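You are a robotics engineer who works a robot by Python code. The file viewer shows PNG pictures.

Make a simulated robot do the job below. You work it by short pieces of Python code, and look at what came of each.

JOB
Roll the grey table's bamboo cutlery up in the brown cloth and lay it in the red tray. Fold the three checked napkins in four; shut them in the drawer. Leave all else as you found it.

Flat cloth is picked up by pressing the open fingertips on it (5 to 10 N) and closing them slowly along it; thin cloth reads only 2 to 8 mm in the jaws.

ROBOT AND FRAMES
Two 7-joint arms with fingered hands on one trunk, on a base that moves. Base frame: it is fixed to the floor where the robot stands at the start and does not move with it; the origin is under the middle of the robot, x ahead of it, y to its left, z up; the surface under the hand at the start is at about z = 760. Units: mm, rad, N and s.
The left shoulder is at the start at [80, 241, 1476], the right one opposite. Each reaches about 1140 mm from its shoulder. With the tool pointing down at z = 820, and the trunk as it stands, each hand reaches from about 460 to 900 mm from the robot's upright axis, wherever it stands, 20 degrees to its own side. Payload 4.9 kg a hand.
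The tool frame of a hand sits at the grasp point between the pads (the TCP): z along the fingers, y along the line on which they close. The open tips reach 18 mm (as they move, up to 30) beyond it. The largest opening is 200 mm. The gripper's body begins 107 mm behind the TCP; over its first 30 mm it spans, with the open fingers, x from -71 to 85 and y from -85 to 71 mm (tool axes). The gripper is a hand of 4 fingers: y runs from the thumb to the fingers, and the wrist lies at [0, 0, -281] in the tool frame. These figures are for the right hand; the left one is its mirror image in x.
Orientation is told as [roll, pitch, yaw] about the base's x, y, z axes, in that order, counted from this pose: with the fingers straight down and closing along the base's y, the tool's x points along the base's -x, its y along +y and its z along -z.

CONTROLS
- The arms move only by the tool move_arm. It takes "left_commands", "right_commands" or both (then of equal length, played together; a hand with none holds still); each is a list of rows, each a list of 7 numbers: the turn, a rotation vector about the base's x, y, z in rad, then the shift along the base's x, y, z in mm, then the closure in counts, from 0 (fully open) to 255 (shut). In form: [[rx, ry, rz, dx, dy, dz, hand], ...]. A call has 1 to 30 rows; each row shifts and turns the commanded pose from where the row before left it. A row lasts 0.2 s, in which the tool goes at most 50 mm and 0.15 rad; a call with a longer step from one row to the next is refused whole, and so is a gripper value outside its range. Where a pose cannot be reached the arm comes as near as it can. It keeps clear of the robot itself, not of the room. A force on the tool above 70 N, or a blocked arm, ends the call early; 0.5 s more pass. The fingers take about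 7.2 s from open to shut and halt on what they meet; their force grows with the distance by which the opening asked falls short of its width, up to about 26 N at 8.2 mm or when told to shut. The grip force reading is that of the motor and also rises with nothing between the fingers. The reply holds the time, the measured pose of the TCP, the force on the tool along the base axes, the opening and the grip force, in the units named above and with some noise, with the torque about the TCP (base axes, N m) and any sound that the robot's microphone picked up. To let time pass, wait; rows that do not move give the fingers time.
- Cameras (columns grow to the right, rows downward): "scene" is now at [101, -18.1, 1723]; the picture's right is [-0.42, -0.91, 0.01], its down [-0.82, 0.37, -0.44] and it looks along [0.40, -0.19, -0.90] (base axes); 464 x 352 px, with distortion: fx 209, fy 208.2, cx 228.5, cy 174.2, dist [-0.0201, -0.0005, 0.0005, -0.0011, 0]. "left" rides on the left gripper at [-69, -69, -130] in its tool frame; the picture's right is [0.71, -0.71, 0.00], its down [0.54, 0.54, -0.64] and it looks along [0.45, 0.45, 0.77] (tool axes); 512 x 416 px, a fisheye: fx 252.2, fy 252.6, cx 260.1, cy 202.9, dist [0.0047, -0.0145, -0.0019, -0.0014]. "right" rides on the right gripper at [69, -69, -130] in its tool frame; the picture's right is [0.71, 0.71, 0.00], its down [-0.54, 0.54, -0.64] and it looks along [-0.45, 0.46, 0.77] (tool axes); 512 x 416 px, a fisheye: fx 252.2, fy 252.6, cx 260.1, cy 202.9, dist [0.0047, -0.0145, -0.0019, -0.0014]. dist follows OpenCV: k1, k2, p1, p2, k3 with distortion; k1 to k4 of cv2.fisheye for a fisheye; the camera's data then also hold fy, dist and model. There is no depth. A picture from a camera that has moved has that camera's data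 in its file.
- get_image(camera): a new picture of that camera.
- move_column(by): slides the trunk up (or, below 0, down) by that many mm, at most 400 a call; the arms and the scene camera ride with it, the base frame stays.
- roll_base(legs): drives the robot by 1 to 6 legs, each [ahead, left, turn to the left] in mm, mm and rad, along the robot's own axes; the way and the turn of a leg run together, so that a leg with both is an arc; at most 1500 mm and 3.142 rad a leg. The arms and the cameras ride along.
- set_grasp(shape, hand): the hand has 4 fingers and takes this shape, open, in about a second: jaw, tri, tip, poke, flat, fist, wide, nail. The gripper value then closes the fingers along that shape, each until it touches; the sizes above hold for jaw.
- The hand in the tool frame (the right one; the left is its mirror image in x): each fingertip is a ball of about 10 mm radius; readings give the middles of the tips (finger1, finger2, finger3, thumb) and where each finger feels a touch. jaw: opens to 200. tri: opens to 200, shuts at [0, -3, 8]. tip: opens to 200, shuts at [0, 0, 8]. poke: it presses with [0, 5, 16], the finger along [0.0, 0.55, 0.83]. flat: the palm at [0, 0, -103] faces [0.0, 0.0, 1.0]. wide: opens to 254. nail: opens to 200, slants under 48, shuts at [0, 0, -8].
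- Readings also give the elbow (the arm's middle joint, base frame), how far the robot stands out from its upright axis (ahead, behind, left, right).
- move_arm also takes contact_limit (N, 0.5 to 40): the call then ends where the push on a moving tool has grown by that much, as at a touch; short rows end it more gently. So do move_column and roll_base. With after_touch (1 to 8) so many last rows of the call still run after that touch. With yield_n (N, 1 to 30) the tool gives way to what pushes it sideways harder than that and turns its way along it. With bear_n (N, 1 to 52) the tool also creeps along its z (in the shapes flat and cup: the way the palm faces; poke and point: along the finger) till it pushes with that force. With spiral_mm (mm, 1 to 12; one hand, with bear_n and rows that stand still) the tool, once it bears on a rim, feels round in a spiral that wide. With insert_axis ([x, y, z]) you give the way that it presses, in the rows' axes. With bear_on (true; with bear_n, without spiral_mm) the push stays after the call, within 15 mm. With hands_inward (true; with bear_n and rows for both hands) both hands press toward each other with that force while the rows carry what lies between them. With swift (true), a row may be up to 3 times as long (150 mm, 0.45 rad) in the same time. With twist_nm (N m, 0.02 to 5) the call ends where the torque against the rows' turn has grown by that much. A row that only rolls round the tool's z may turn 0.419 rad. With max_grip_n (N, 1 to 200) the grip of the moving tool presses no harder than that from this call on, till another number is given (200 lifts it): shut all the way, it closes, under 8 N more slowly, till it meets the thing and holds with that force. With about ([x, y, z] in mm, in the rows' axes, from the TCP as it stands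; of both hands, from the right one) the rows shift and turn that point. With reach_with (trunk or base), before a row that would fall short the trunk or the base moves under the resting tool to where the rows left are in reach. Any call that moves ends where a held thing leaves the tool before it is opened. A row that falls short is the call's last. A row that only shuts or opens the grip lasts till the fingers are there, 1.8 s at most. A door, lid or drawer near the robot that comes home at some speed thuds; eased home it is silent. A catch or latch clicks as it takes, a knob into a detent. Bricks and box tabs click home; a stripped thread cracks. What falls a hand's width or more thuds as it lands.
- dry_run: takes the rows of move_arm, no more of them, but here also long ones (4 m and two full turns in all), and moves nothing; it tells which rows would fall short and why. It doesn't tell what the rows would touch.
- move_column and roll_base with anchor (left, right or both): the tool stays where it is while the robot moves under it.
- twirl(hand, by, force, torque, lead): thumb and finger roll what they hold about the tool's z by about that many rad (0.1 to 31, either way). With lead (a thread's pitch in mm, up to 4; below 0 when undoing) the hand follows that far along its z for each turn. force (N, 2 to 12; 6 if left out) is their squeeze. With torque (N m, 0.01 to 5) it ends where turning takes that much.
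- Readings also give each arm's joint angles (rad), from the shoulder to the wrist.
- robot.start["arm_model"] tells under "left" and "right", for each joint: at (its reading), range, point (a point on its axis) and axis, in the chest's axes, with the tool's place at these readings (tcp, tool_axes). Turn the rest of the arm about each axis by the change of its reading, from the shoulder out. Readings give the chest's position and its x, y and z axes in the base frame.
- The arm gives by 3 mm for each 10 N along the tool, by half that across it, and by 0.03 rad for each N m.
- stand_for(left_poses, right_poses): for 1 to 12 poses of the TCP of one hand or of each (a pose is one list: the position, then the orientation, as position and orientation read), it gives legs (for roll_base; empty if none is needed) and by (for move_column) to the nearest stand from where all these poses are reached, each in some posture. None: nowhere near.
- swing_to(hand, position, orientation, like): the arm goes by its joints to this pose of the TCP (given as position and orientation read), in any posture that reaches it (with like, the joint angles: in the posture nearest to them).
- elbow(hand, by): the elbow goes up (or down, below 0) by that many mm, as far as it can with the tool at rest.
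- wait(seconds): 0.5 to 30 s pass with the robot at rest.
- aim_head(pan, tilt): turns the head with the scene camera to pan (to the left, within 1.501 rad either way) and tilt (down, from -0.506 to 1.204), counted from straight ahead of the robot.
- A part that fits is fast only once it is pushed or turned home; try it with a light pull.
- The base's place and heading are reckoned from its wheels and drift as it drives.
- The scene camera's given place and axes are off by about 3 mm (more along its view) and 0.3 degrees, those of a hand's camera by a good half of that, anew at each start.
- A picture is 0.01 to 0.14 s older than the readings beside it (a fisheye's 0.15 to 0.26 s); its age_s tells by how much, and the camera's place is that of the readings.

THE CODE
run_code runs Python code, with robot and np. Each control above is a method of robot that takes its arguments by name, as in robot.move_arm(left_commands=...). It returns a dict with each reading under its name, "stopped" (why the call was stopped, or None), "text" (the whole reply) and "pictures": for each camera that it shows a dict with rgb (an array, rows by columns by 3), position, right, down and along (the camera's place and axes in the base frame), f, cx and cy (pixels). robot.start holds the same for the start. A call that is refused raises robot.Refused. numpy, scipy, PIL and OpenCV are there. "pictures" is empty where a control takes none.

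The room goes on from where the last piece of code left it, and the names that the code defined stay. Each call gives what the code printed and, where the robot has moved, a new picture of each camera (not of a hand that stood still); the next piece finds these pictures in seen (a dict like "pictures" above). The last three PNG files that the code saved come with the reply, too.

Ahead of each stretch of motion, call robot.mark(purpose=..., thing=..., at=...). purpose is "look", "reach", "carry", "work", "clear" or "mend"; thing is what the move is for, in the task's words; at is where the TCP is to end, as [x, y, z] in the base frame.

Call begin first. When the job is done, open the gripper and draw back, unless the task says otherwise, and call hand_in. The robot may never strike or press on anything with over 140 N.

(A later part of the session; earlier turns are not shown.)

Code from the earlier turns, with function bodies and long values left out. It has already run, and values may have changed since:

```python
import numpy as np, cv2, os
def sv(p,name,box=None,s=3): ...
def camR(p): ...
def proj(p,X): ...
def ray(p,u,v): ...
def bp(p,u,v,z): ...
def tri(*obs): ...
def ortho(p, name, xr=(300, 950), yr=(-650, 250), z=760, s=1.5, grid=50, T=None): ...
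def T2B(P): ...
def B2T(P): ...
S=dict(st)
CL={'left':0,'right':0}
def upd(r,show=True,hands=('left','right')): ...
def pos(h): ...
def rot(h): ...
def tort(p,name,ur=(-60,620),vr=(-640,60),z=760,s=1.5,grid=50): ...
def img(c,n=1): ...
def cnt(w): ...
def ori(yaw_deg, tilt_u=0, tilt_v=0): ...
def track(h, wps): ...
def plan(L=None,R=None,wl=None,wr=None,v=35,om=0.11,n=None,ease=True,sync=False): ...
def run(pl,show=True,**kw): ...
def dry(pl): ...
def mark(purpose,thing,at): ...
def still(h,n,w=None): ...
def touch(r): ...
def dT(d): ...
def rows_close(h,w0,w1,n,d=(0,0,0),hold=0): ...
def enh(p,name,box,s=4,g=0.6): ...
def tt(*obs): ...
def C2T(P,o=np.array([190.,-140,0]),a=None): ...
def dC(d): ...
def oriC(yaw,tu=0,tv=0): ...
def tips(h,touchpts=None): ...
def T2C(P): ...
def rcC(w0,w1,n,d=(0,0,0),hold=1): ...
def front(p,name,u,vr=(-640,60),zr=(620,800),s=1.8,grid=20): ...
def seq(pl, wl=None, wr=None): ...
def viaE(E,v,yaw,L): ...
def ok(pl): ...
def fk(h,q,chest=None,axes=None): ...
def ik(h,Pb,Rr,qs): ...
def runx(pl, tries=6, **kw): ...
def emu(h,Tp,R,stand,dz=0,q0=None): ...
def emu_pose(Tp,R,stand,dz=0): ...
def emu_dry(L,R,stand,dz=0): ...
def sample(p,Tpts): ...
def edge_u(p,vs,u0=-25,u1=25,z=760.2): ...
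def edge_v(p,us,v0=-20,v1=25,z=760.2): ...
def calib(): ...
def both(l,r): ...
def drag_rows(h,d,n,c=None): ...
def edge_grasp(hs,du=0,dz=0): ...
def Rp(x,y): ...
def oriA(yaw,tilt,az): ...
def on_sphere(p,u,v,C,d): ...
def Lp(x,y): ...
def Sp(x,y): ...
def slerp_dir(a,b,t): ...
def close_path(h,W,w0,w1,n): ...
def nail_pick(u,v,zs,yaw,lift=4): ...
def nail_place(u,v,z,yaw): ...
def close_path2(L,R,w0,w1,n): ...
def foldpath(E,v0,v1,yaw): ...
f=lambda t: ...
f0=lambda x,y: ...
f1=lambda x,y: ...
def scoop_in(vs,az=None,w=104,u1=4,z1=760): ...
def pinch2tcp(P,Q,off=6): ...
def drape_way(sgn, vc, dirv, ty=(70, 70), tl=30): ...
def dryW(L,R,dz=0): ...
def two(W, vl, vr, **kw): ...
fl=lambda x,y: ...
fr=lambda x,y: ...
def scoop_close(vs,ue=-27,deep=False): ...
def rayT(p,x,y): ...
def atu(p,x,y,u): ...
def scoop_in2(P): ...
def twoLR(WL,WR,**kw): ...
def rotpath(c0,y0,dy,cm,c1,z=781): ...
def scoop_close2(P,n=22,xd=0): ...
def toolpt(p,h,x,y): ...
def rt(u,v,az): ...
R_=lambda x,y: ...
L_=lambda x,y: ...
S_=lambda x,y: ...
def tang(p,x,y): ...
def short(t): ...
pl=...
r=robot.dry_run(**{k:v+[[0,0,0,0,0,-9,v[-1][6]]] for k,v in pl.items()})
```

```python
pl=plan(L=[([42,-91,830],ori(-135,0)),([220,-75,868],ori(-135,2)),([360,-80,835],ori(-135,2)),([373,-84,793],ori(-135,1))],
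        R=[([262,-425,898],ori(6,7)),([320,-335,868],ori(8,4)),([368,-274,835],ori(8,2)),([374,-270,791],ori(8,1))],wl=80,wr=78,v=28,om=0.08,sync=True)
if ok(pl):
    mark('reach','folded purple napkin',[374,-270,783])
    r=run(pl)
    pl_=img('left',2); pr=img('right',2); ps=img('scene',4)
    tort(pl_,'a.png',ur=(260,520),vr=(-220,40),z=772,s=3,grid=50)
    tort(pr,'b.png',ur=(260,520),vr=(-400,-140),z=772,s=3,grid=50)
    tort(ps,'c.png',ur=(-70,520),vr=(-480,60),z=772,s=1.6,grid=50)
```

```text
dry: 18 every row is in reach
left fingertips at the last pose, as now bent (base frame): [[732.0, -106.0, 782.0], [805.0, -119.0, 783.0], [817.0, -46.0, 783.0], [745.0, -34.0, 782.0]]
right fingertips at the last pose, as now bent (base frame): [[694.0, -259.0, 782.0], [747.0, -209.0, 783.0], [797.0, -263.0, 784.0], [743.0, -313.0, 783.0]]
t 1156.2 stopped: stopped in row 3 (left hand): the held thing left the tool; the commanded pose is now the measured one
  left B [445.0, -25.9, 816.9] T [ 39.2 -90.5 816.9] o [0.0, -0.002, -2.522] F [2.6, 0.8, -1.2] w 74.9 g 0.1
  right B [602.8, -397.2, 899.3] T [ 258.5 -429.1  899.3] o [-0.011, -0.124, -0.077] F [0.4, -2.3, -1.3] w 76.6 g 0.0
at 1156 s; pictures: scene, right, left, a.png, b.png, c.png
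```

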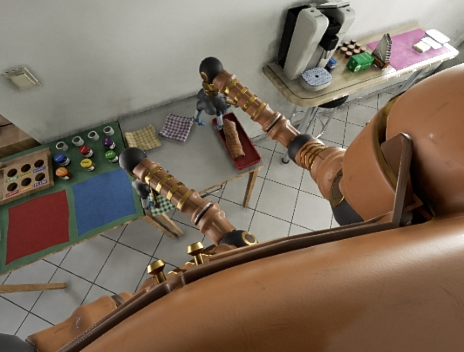

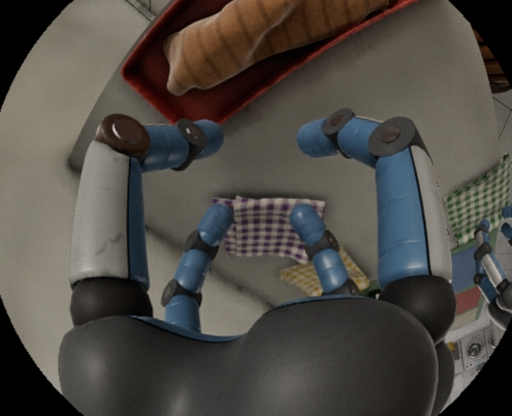

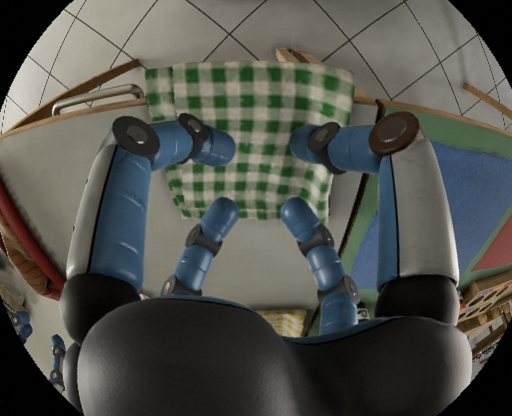

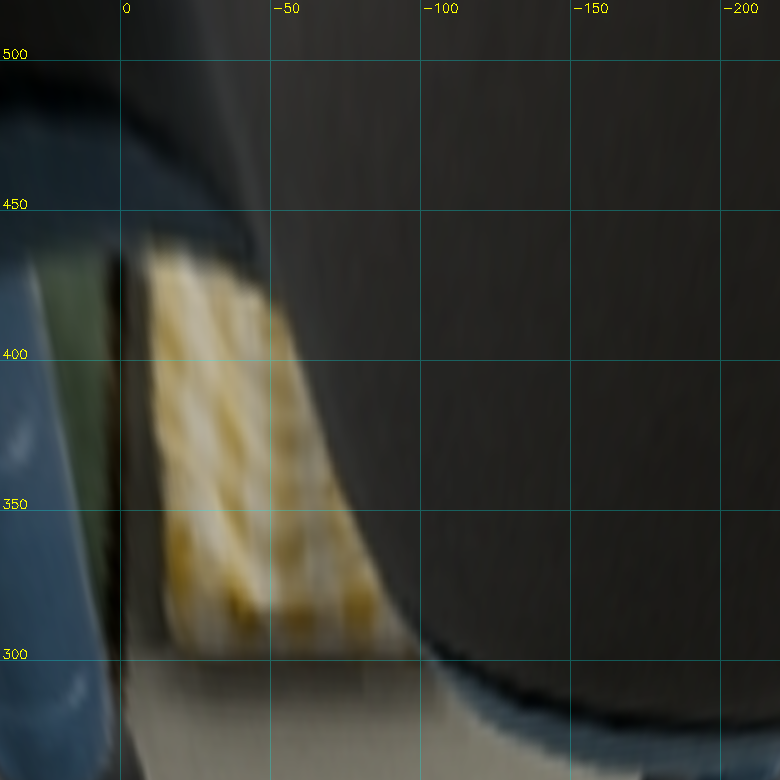

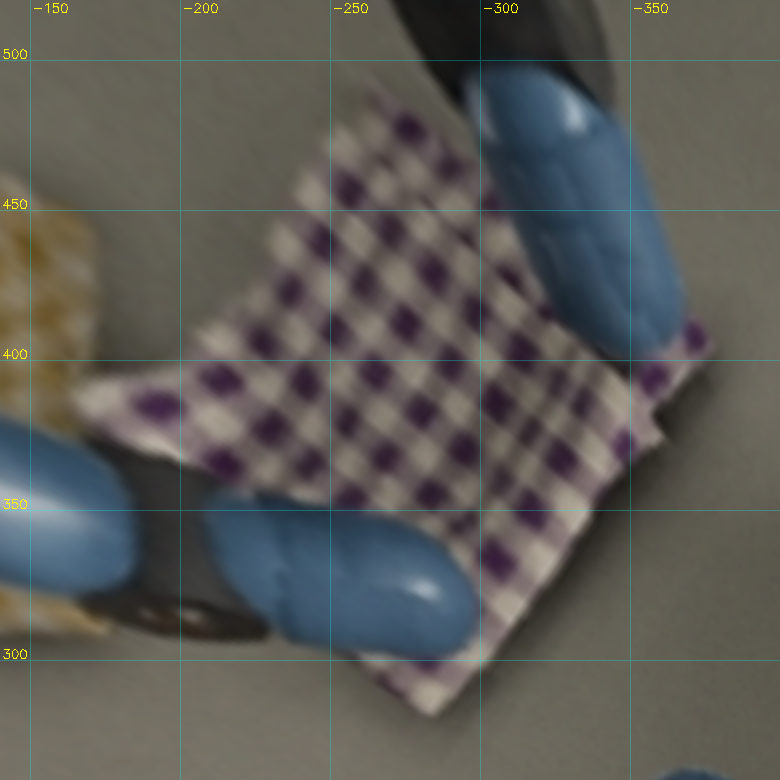

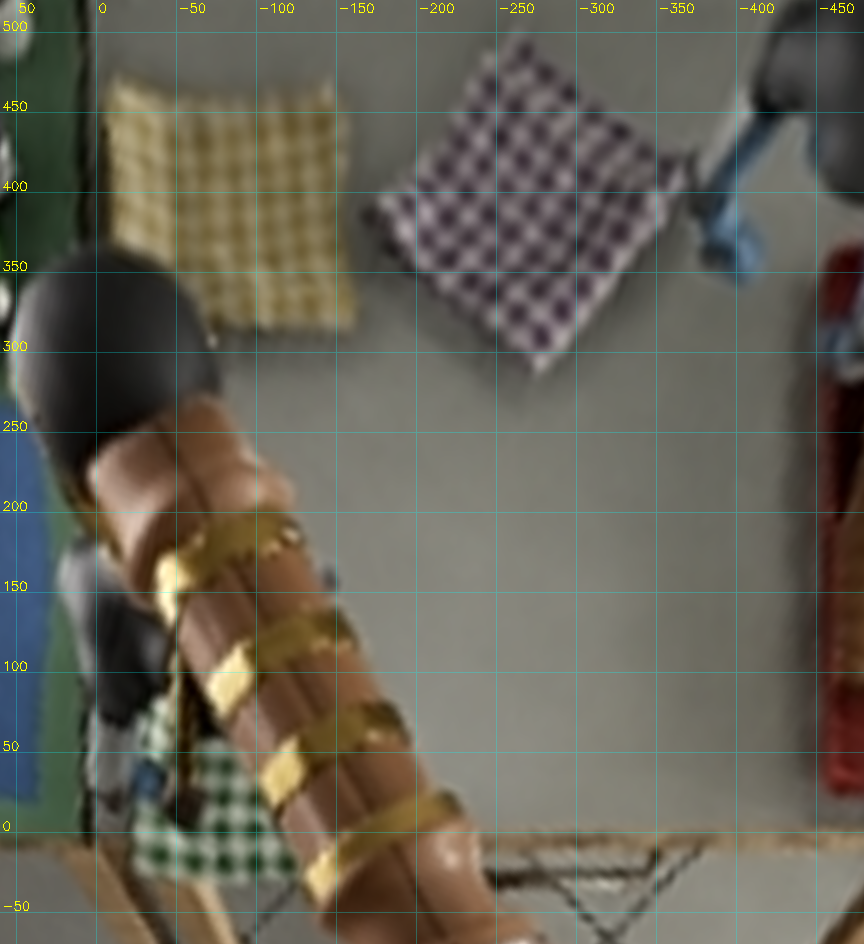

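```python
print(B2T(np.array(S['left_elbow'])),B2T(np.array(S['right_elbow'])),S['left_joint angles'],S['left_fingertips'])
pl=plan(L=[([60,-88,845],ori(-135,0)),([220,-75,868],ori(-135,2)),([360,-80,835],ori(-135,2)),([373,-84,793],ori(-135,1))],
        R=[([275,-405,892],ori(6,7)),([320,-335,868],ori(8,4)),([368,-274,835],ori(8,2)),([374,-270,791],ori(8,1))],wl=84,wr=78,v=28,om=0.08,sync=True)
r=robot.dry_run(**pl); print(r['text'][:600])
```

```text
[-347.04426266 -273.82709829 1096.        ] [-148.91452114 -611.76585831 1075.        ] [-1.552, 0.815, 1.857, 1.986, -0.773, -1.649, -1.297] [[-45.9, -0.6, 7.6], [0.4, 45.5, 7.9], [46.2, 0.3, 8.2], [0.2, -47.7, 7.9]]
every row is in reach
left fingertips at the last pose, as now bent (base frame): [[737.0, -103.0, 784.0], [801.0, -115.0, 786.0], [813.0, -50.0, 786.0], [747.0, -38.0, 785.0]]
right fingertips at the last pose, as now bent (base frame): [[697.0, -259.0, 783.0], [746.0, -213.0, 783.0], [791.0, -262.0, 784.0], [743.0, -308.0, 784.0]]
at 1156 s; pictures: scene
```

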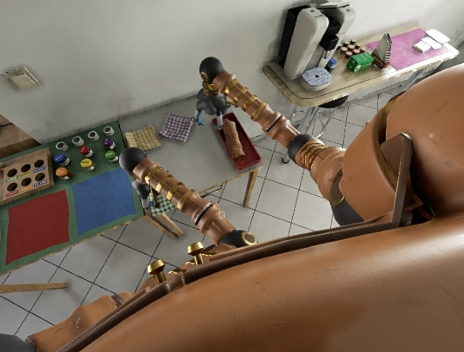

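```python
mark('reach','folded purple napkin',[374,-270,783])
r=run(pl)
print(B2T(np.array(S['left_elbow'])),B2T(np.array(S['right_elbow'])))
pl_=img('left',2); pr=img('right',2); ps=img('scene',4)
tort(pl_,'a.png',ur=(260,520),vr=(-220,40),z=772,s=3,grid=50)
tort(pr,'b.png',ur=(260,520),vr=(-400,-140),z=772,s=3,grid=50)
tort(ps,'c.png',ur=(-70,520),vr=(-480,60),z=772,s=1.6,grid=50)
```

```text
t 1159.9 stopped: None
  left B [774.6, -77.5, 792.8] T [372.7 -84.6 792.8] o [0.009, 0.012, -2.529] F [1.2, -1.2, -1.7] w 82.8 g 0.1
  right B [743.6, -260.2, 791.6] T [ 373.6 -269.9  791.6] o [0.002, -0.014, -0.035] F [0.7, -1.7, -1.4] w 77.5 g 0.0
[ -45.98407222 -131.88428679 1188.        ] [ -16.09079608 -442.37324318 1167.        ]
at 1160 s; pictures: scene, right, left, a.png, b.png, c.png
```

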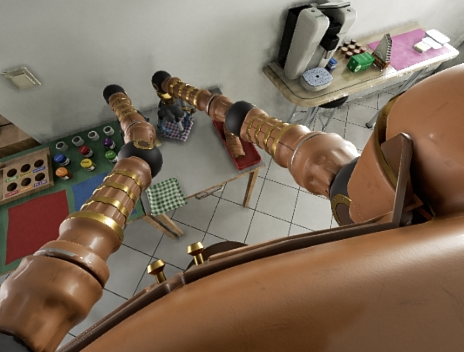

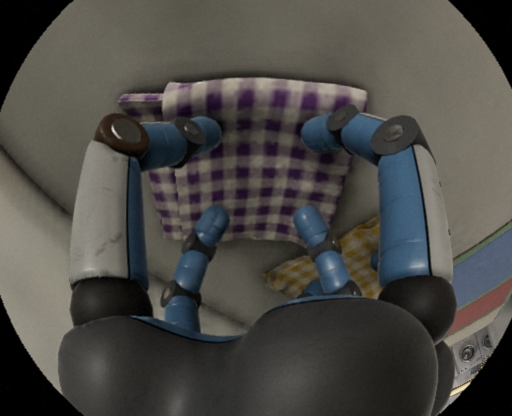

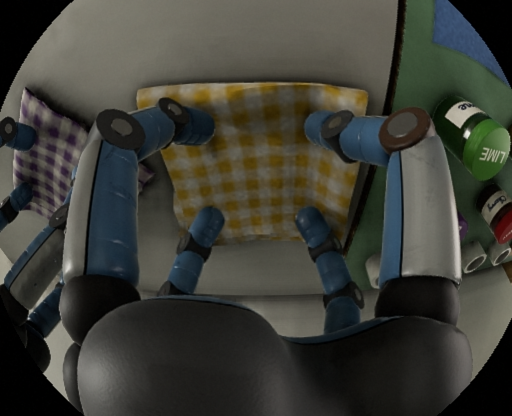

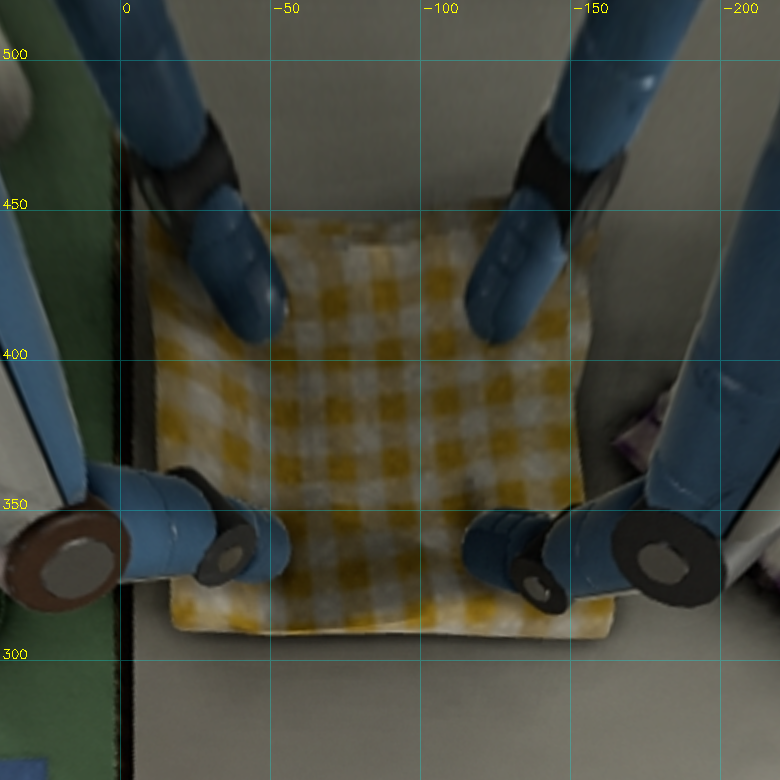

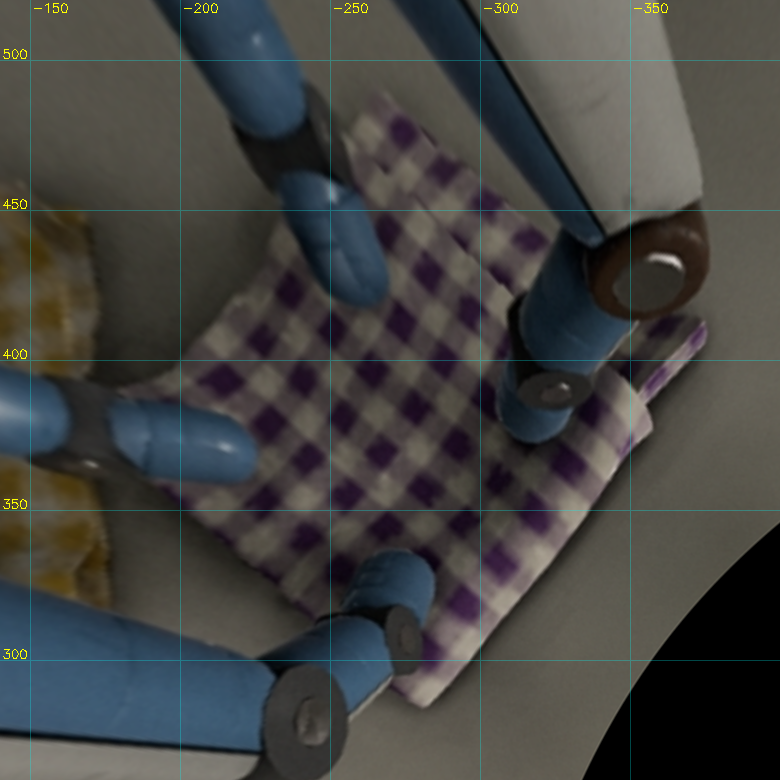

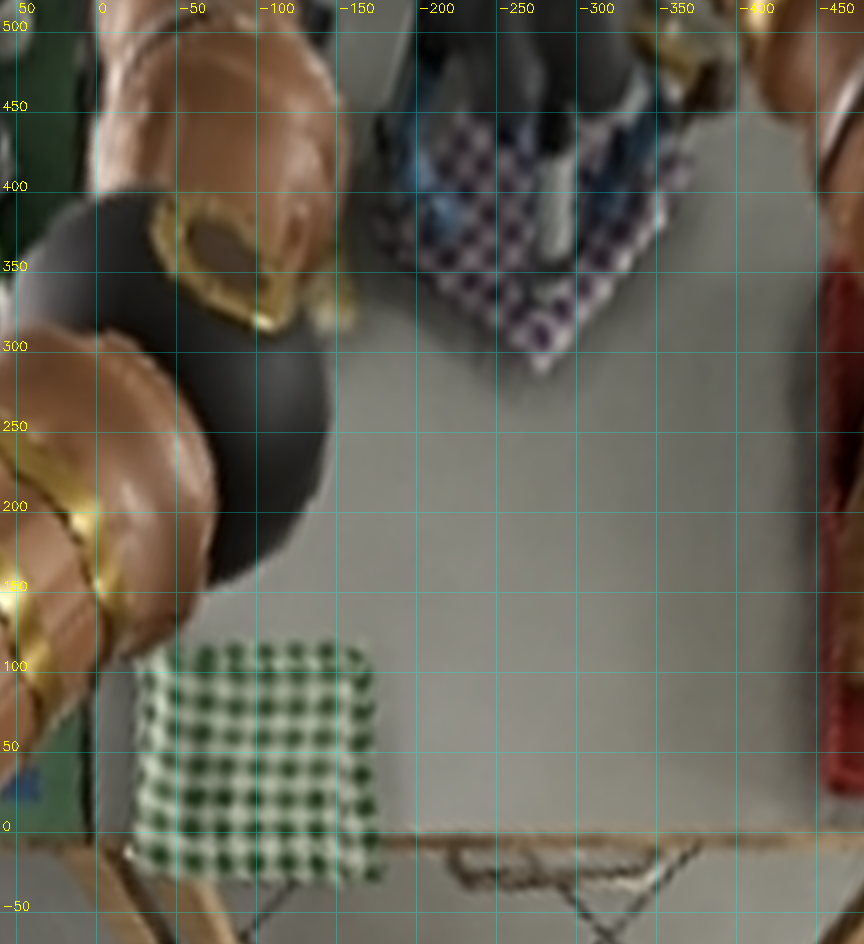

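```python
zl=B2T(pos('left'))[2]; zr=B2T(pos('right'))[2]
pl=plan(L=[([330,-85,zl],ori(-135,0)),([250,-87,zl],ori(-135,0)),([190,-88,zl],ori(-135,0))],R=[([300,-296,zr],ori(-8,0)),([160,-318,zr],ori(-38,0)),([29,-322,zr],ori(-42.7,0))],v=17,om=0.08,sync=True)
pre=both(drag_rows('left',(0,0,-7),1)+still('left',4)['left_commands'],drag_rows('right',(0,0,-6),1)+still('right',4)['right_commands'])
pl={k:pre[k]+pl[k] for k in pl}
print(len(pl['left_commands']))
if ok(pl):
    mark('carry','folded purple napkin',[29,-322,782])
    r=run(pl,bear_n=5)
    pl_=img('left',2); pr=img('right',2); ps=img('scene',4)
    tort(pl_,'a.png',ur=(60,320),vr=(-220,40),z=772,s=3,grid=50)
    tort(pr,'b.png',ur=(-80,180),vr=(-470,-210),z=772,s=3,grid=50)
    tort(ps,'c.png',ur=(-70,520),vr=(-480,60),z=772,s=1.6,grid=50)
    print(B2T(np.array(S['left_elbow'])),B2T(np.array(S['right_elbow'])))
```

```text
28
dry: 28 every row is in reach
left fingertips at the last pose, as now bent (base frame): [[552.0, -79.0, 778.0], [624.0, -91.0, 778.0], [637.0, -19.0, 778.0], [565.0, -7.0, 778.0]]
right fingertips at the last pose, as now bent (base frame): [[366.0, -214.0, 777.0], [434.0, -223.0, 777.0], [425.0, -290.0, 778.0], [357.0, -282.0, 778.0]]
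t 1166.0 stopped: None
  left B [594.8, -49.3, 780.8] T [190.8 -87.8 780.8] o [0.007, 0.004, -2.527] F [4.0, -1.2, 5.8] w 84.2 g 0.0
  right B [396.1, -252.7, 780.8] T [  30.  -322.3  780.8] o [0.0, -0.005, -0.915] F [2.7, -1.5, 4.4] w 78.2 g 0.1
[-219.95989734 -211.01337295 1084.        ] [-376.40647863 -407.8825356   964.        ]
at 1166 s; pictures: scene, right, left, a.png, b.png, c.png
```

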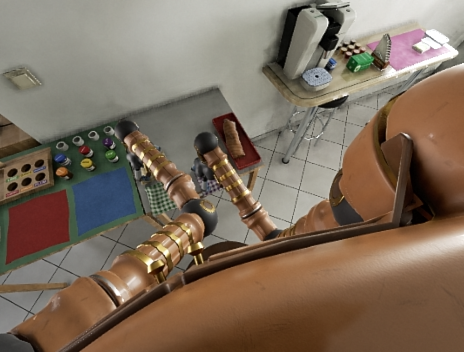

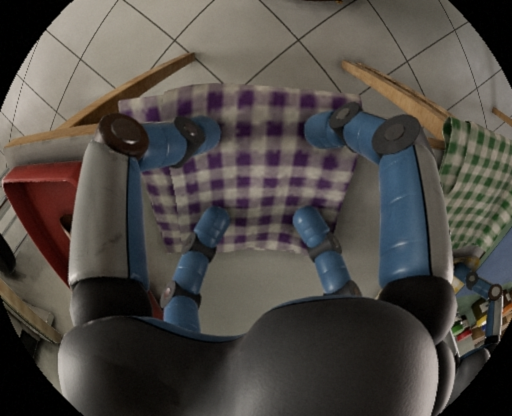

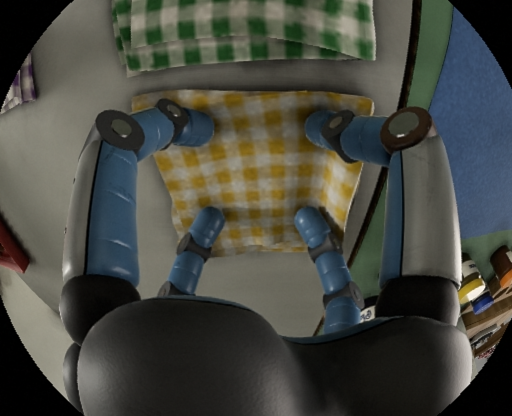

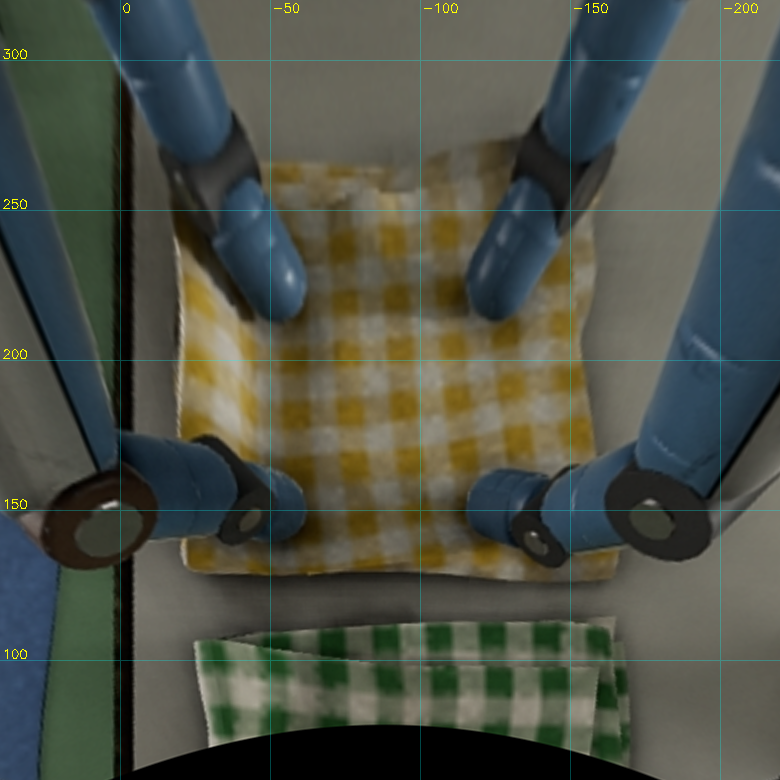

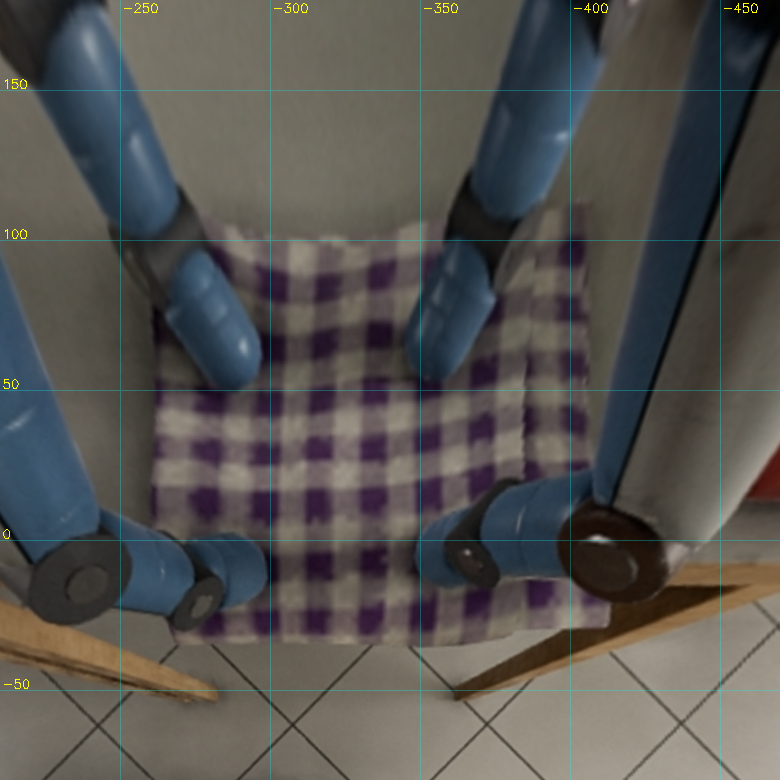

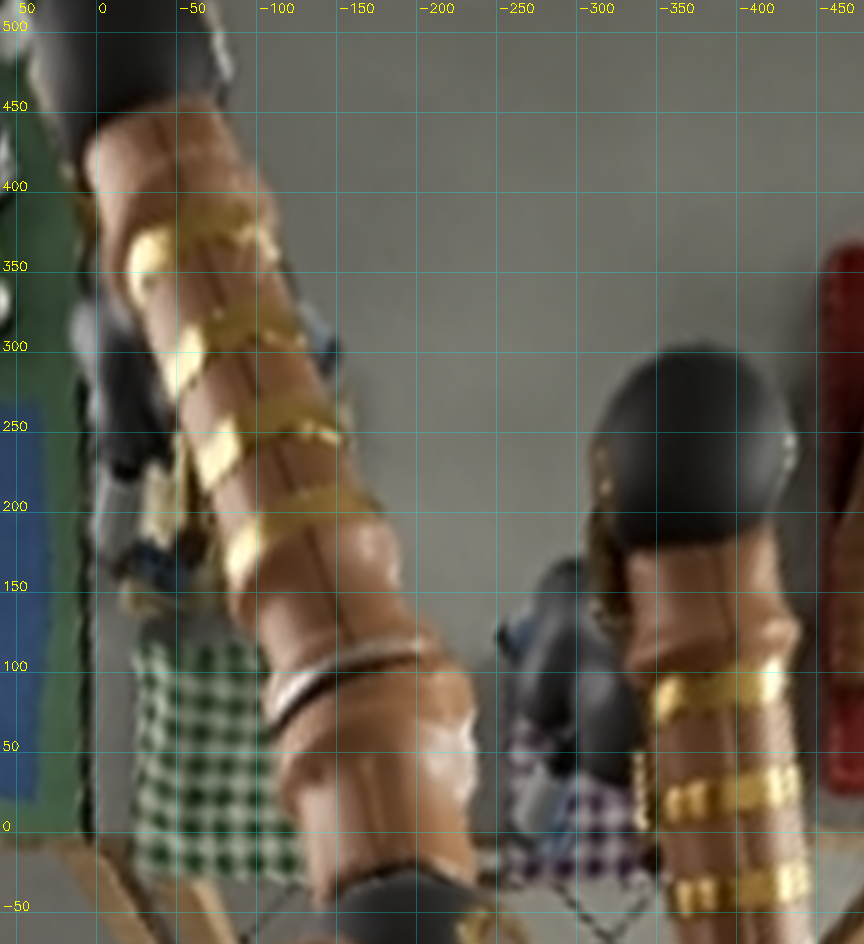

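```python
pl=plan(L=[([188,-87,828],ori(-135,2)),([170,-30,890],ori(-135,18))],R=[([28,-322,828],ori(-44,4)),([20,-315,860],ori(-45,30))],wl=104,wr=78,v=18,om=0.09,sync=True)
for i in range(3): pl['left_commands'][i][6]=CL['left']
for row in pl['right_commands']: row[6]=CL['right']
if ok(pl):
    mark('clear','folded napkins',[20,-315,860])
    r=runx(pl)
    mark('reach','drawer',[-145,-315,860])
    r=robot.roll_base(legs=[[-165,0,0]]); upd(r,True,['left','right']); print(r['text'][:300])
    print(S['robot x, y, heading'],B2T(np.array(S['left_elbow'])),B2T(np.array(S['right_elbow'])))
    pl_=img('left',2); pr=img('right',2); ps=img('scene',4)
    tort(ps,'a.png',ur=(-170,420),vr=(-620,60),z=760,s=1.5,grid=50)
    enh(pr,'b.png',(0,0,512,416),s=2,g=0.7)
```

```text
dry: 10 every row is in reach
left fingertips at the last pose, as now bent (base frame): [[546.0, -19.0, 869.0], [614.0, -31.0, 891.0], [627.0, 41.0, 891.0], [558.0, 54.0, 869.0]]
right fingertips at the last pose, as now bent (base frame): [[366.0, -204.0, 831.0], [427.0, -215.0, 868.0], [415.0, -283.0, 868.0], [356.0, -272.0, 834.0]]
t 1170.7 stopped: None
  left B [583.5, 11.8, 887.7] T [169.1 -29.5 887.7] o [0.22, 0.218, -2.508] F [1.4, -0.7, -0.2] w 104.3 g 0.0
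  right B [386.8, -243.3, 857.9] T [  19.3 -314.7  857.9] o [0.379, -0.363, -1.033] F [1.2, -0.3, -0.5] w 77.9 g 0.1
t 1172.7 stopped: None
  left B [419.8, 38.4, 887.5] T [  3.3 -31.5 887.5] o [0.22, 0.218, -2.51] F [0.6, 0.0, -1.7] w 104.3 g 0.1
  right B [222.0, -216.6, 857.8] T [-147.7 -316.7  857.8] o [0.379, -0.363, -1.035] F [1.5, -1.0, -1.4] w 77.9 g 0.1
time: 1172.7
left_position: [419.8, 38.4, 887.5]
left_orientation: [0.22, 0.218, -2.51]
left_ft_force: [0.6, 0.0, -1.7]
left_moment: [0.03, 0.12, 0.12]
left_width: 104.3
left_grasp_force: 0.1
left_shape: jaw
left_fingertips: [[-62.2, -0.4, 8.3], [0.0, 61.8, 8.2], [62.0, 0.1, 7.4], [0.0, -62.3, 7.6]]
[-242.3, -16.9, -0.169] [-461.18726331 -184.1366562  1035.        ] [-684.3511412  -405.86144869  981.        ]
at 1173 s; pictures: scene, right, left, a.png, b.png
```

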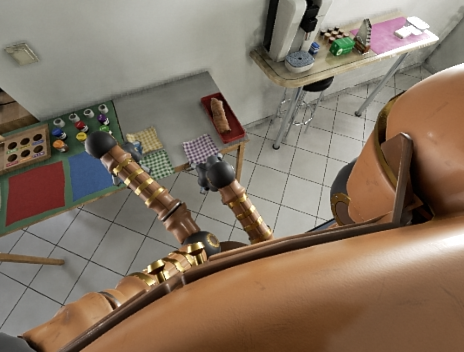

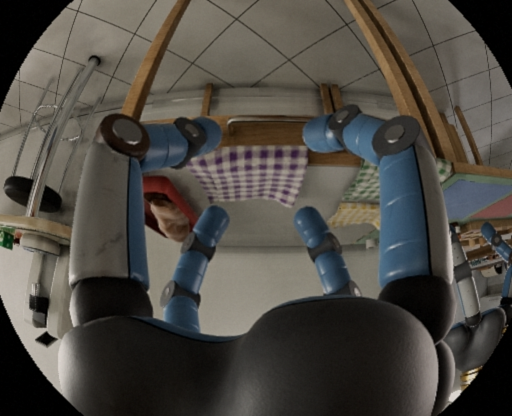

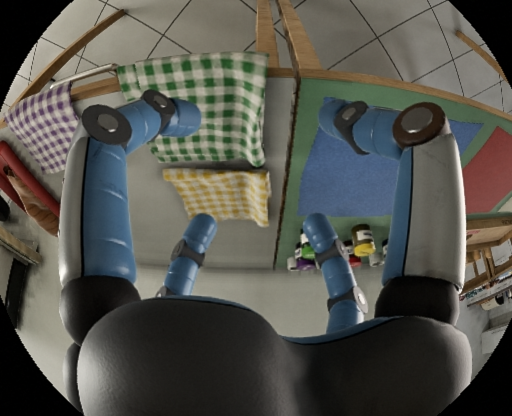

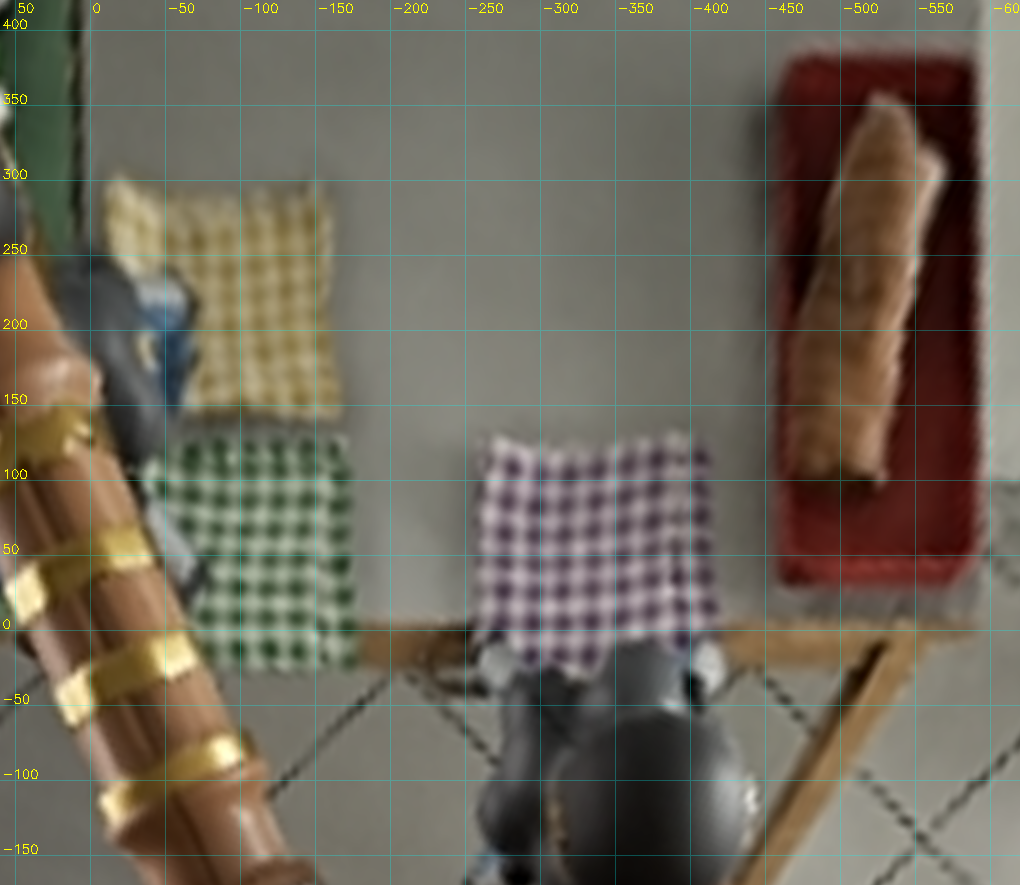

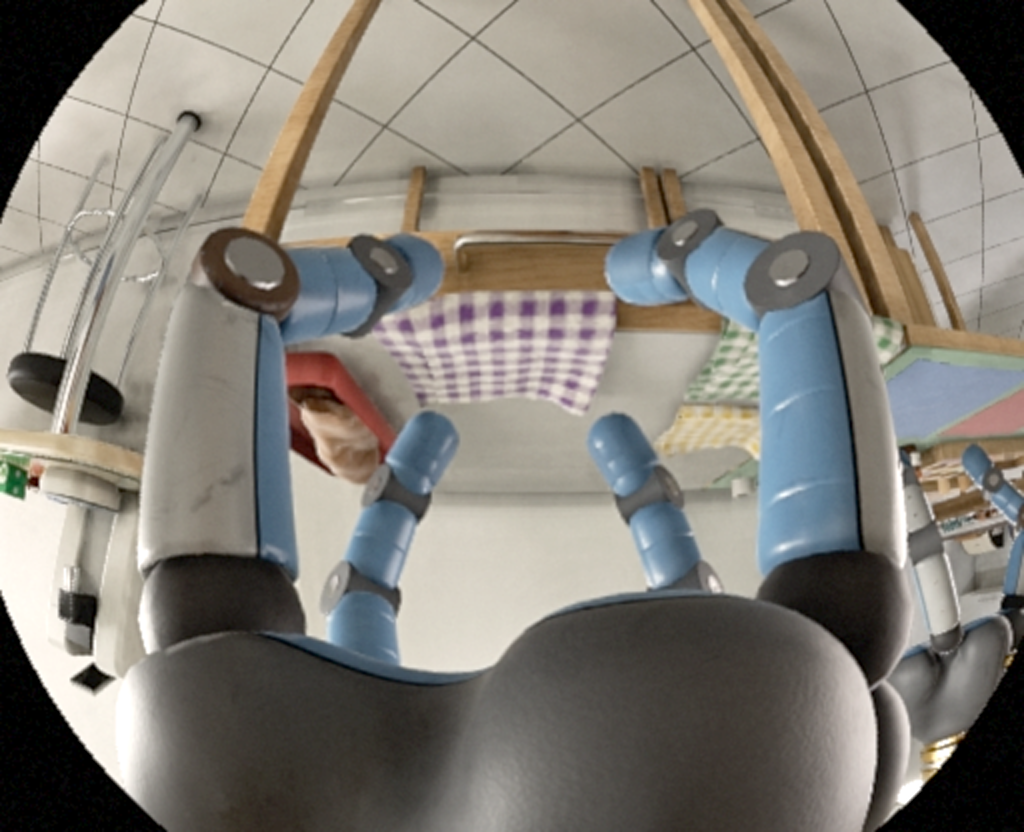

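```python
tort(pl_,'a.png',ur=(-60,200),vr=(-220,60),z=760.2,s=3.2,grid=50)
enh(pr,'b.png',(170,100,380,220),s=5,g=0.7)
enh(pl_,'c.png',(0,40,290,190),s=3.6,g=0.7)
for x,y in ((265,146),(300,146),(200,156)): print([atu(pr,x,y,u).tolist() for u in (-20,-28,-35)])
print([atu(pr,x,y,u).tolist() for x,y in ((340,167),) for u in (-5.5,)],[atu(pr,265,119,u).tolist() for u in (-4,)])
```

```text
[[-20.0, -312.7, 741.1], [-28.0, -312.8, 746.3], [-35.0, -312.9, 750.9]]
[[-20.0, -266.9, 740.4], [-28.0, -268.3, 745.6], [-35.0, -269.6, 750.2]]
[[-20.0, -397.1, 755.1], [-28.0, -394.8, 759.9], [-35.0, -392.7, 764.1]]
[[-5.5, -211.2, 762.5]] [[-4.0, -312.4, 682.6]]
at 1173 s; pictures: a.png, b.png, c.png
```

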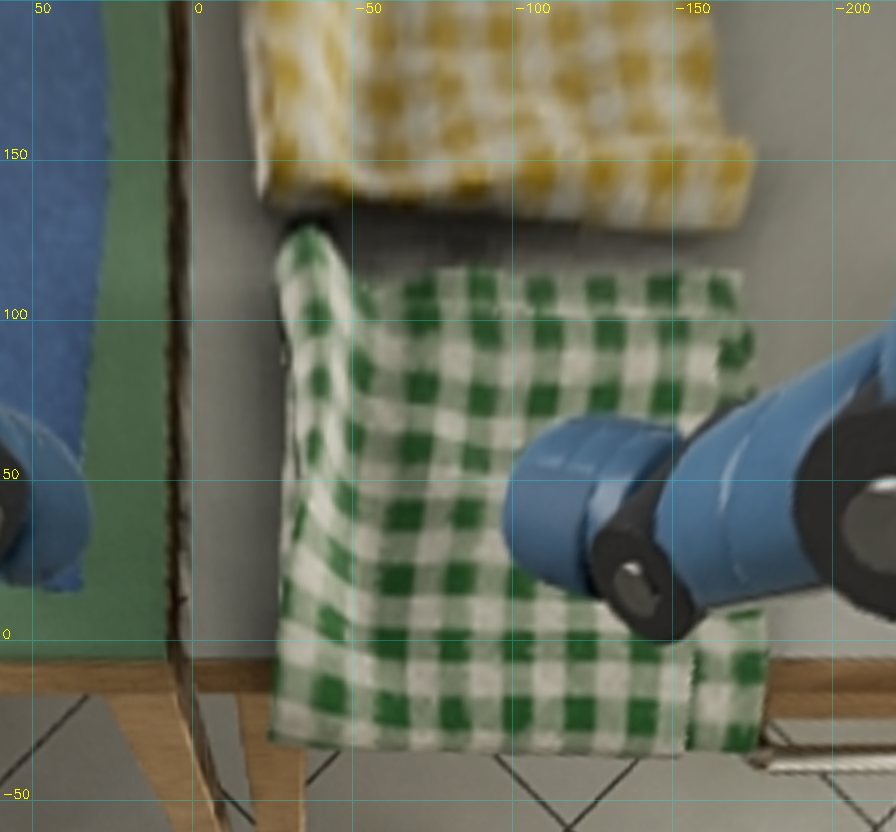

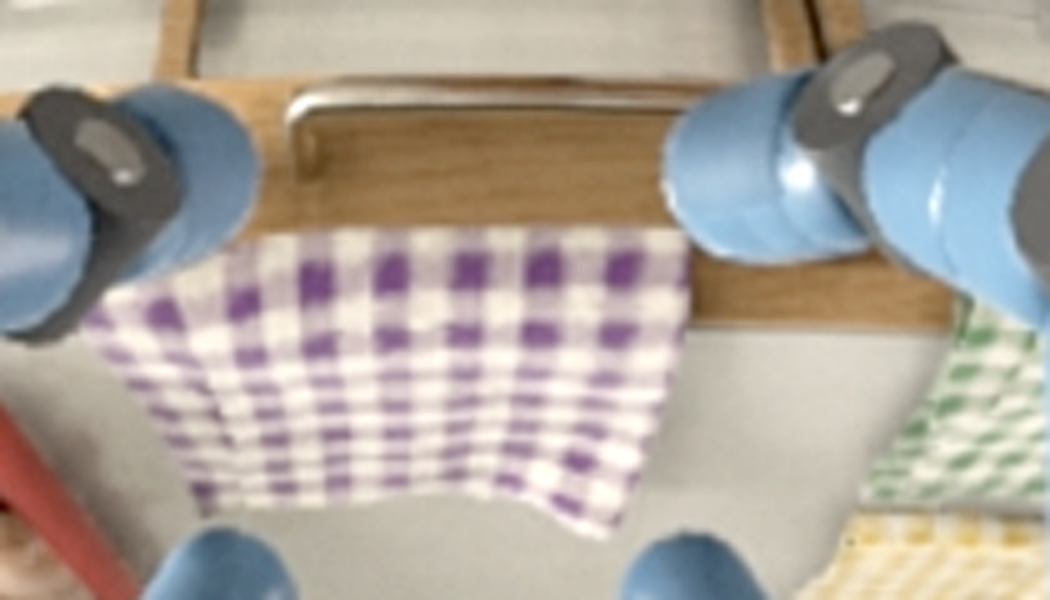

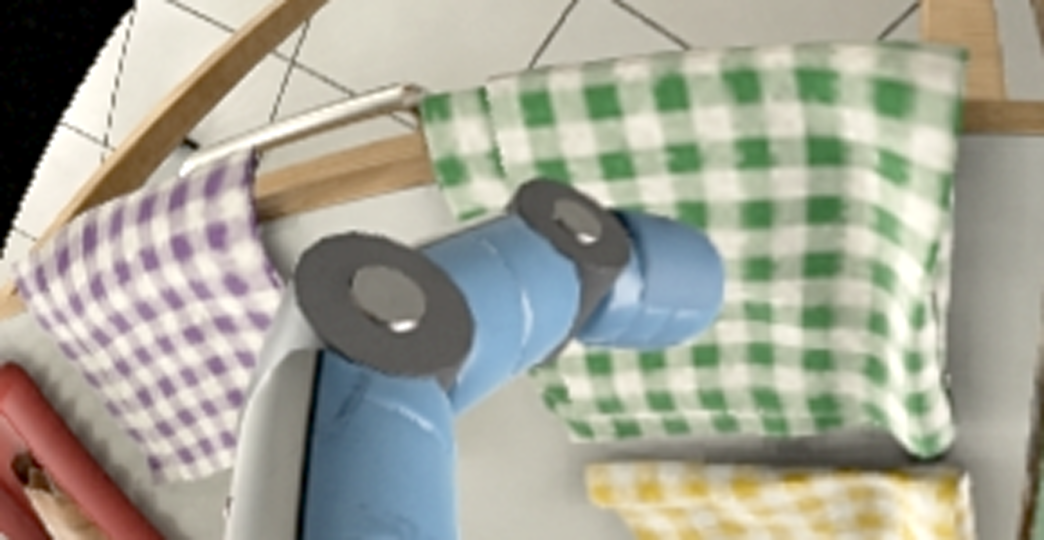

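```python
vH=-312
A=[([-135,vH,770],ori(-45,58)),([-85,vH,688],ori(-45,82)),([-42,vH,681],ori(-45,85))]
B=[([4,vH,681],ori(-45,85)),([-60,vH,681],ori(-45,82)),([-170,vH,679],ori(-45,66)),([-278,vH,677],ori(-45,54))]
full=plan(R=A+B,v=40,om=0.14); print(len(full['right_commands']),short(robot.dry_run(**full)['text']))
pl=plan(R=A,wr=42,v=20,om=0.09)
print(len(pl['right_commands']),short(robot.dry_run(**pl)['text']))
```

```text
18 every row is in reach
15 every row is in reach
at 1173 s; pictures: scene
```

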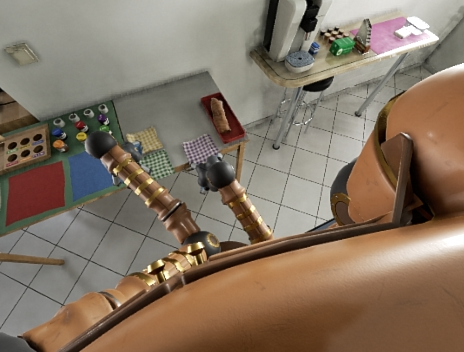

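```python
mark('reach','drawer handle',[-42,vH,681])
r=run(pl)
pr0=pr; pr=img('right',3); pl_=img('left',2)
enh(pr,'a.png',(100,60,420,300),s=3.3,g=0.7)
enh(pl_,'c.png',(0,20,200,160),s=5,g=0.7)
print(B2T(pr['position']))
```

```text
t 1178.7 stopped: None
  right B [327.7, -230.2, 681.3] T [ -41.2 -312.   681.3] o [1.443, -0.778, -1.651] F [-0.7, -0.3, -0.9] w 41.2 g 0.0
[-179.00014226 -312.37568579  595.6       ]
at 1179 s; pictures: scene, right, a.png, c.png
```

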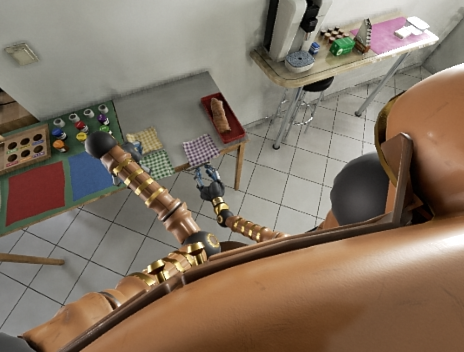

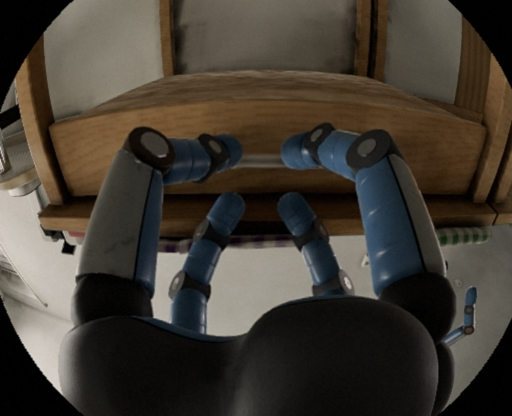

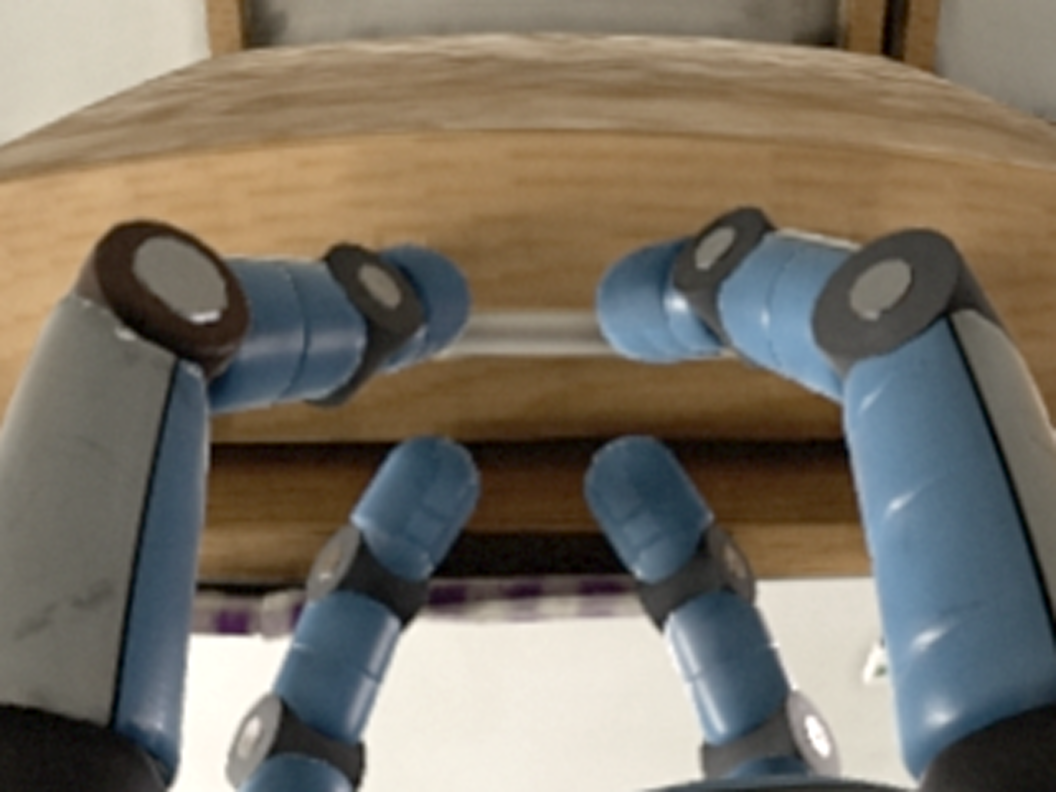

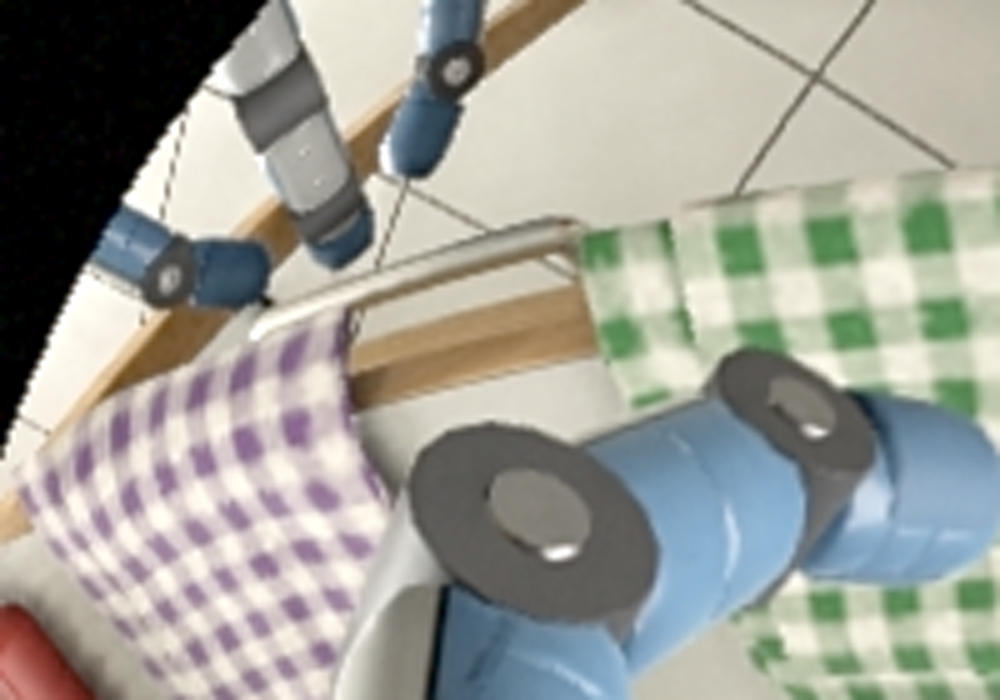

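```python
print(pos('right'),pos('left'))
```

```text
[ 327.7 -230.2  681.3] [419.9  38.3 887.7]
at 1179 s; pictures: none, as the robot has not moved
```

```python
pr=img('right',3); ps=img('scene',3)
enh(pr,'r0.png',(0,0,512,416),2,0.6); enh(ps,'s0.png',(0,0,464,352),2,0.8)
print(atu(pr,260,161,-4), B2T(pos('right')), S['right_width'])
print({k:v for k,v in S.items() if k.startswith('right') })
```

```text
[  -4.  -312.3  678.4] [ -41.21643472 -311.95149544  681.3       ] 41.2
{'right_position': [327.7, -230.2, 681.3], 'right_orientation': [1.443, -0.778, -1.651], 'right_ft_force': [-0.7, -0.3, -0.9], 'right_moment': [-0.05, -0.04, -0.1], 'right_width': 41.2, 'right_grasp_force': 0.0, 'right_shape': 'jaw', 'right_fingertips': [[31.9, 0.5, 8.6], [0.0, 30.9, 7.8], [-30.9, -1.2, 8.5], [0.4, -30.8, 8.3]], 'right_joint angles': [-0.684, -0.236, 0.12, 1.232, -2.185, -0.709, 1.625], 'right_elbow': [-258.0, -304.0, 967.0], "right joints allow a turn about the tool's z of": [1.396, -4.887], 'right_mean force': [0.92, -0.76, -0.99], 'right_touch': [None, None, [-64.3, -2.1, 20.0], None], 'right hand out of reach, approached as far as the arm can': 'row 2 (row 2: the arm is stretched; short by 0.0 mm and 0.0 rad)'}
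at 1179 s; pictures: r0.png, s0.png
```

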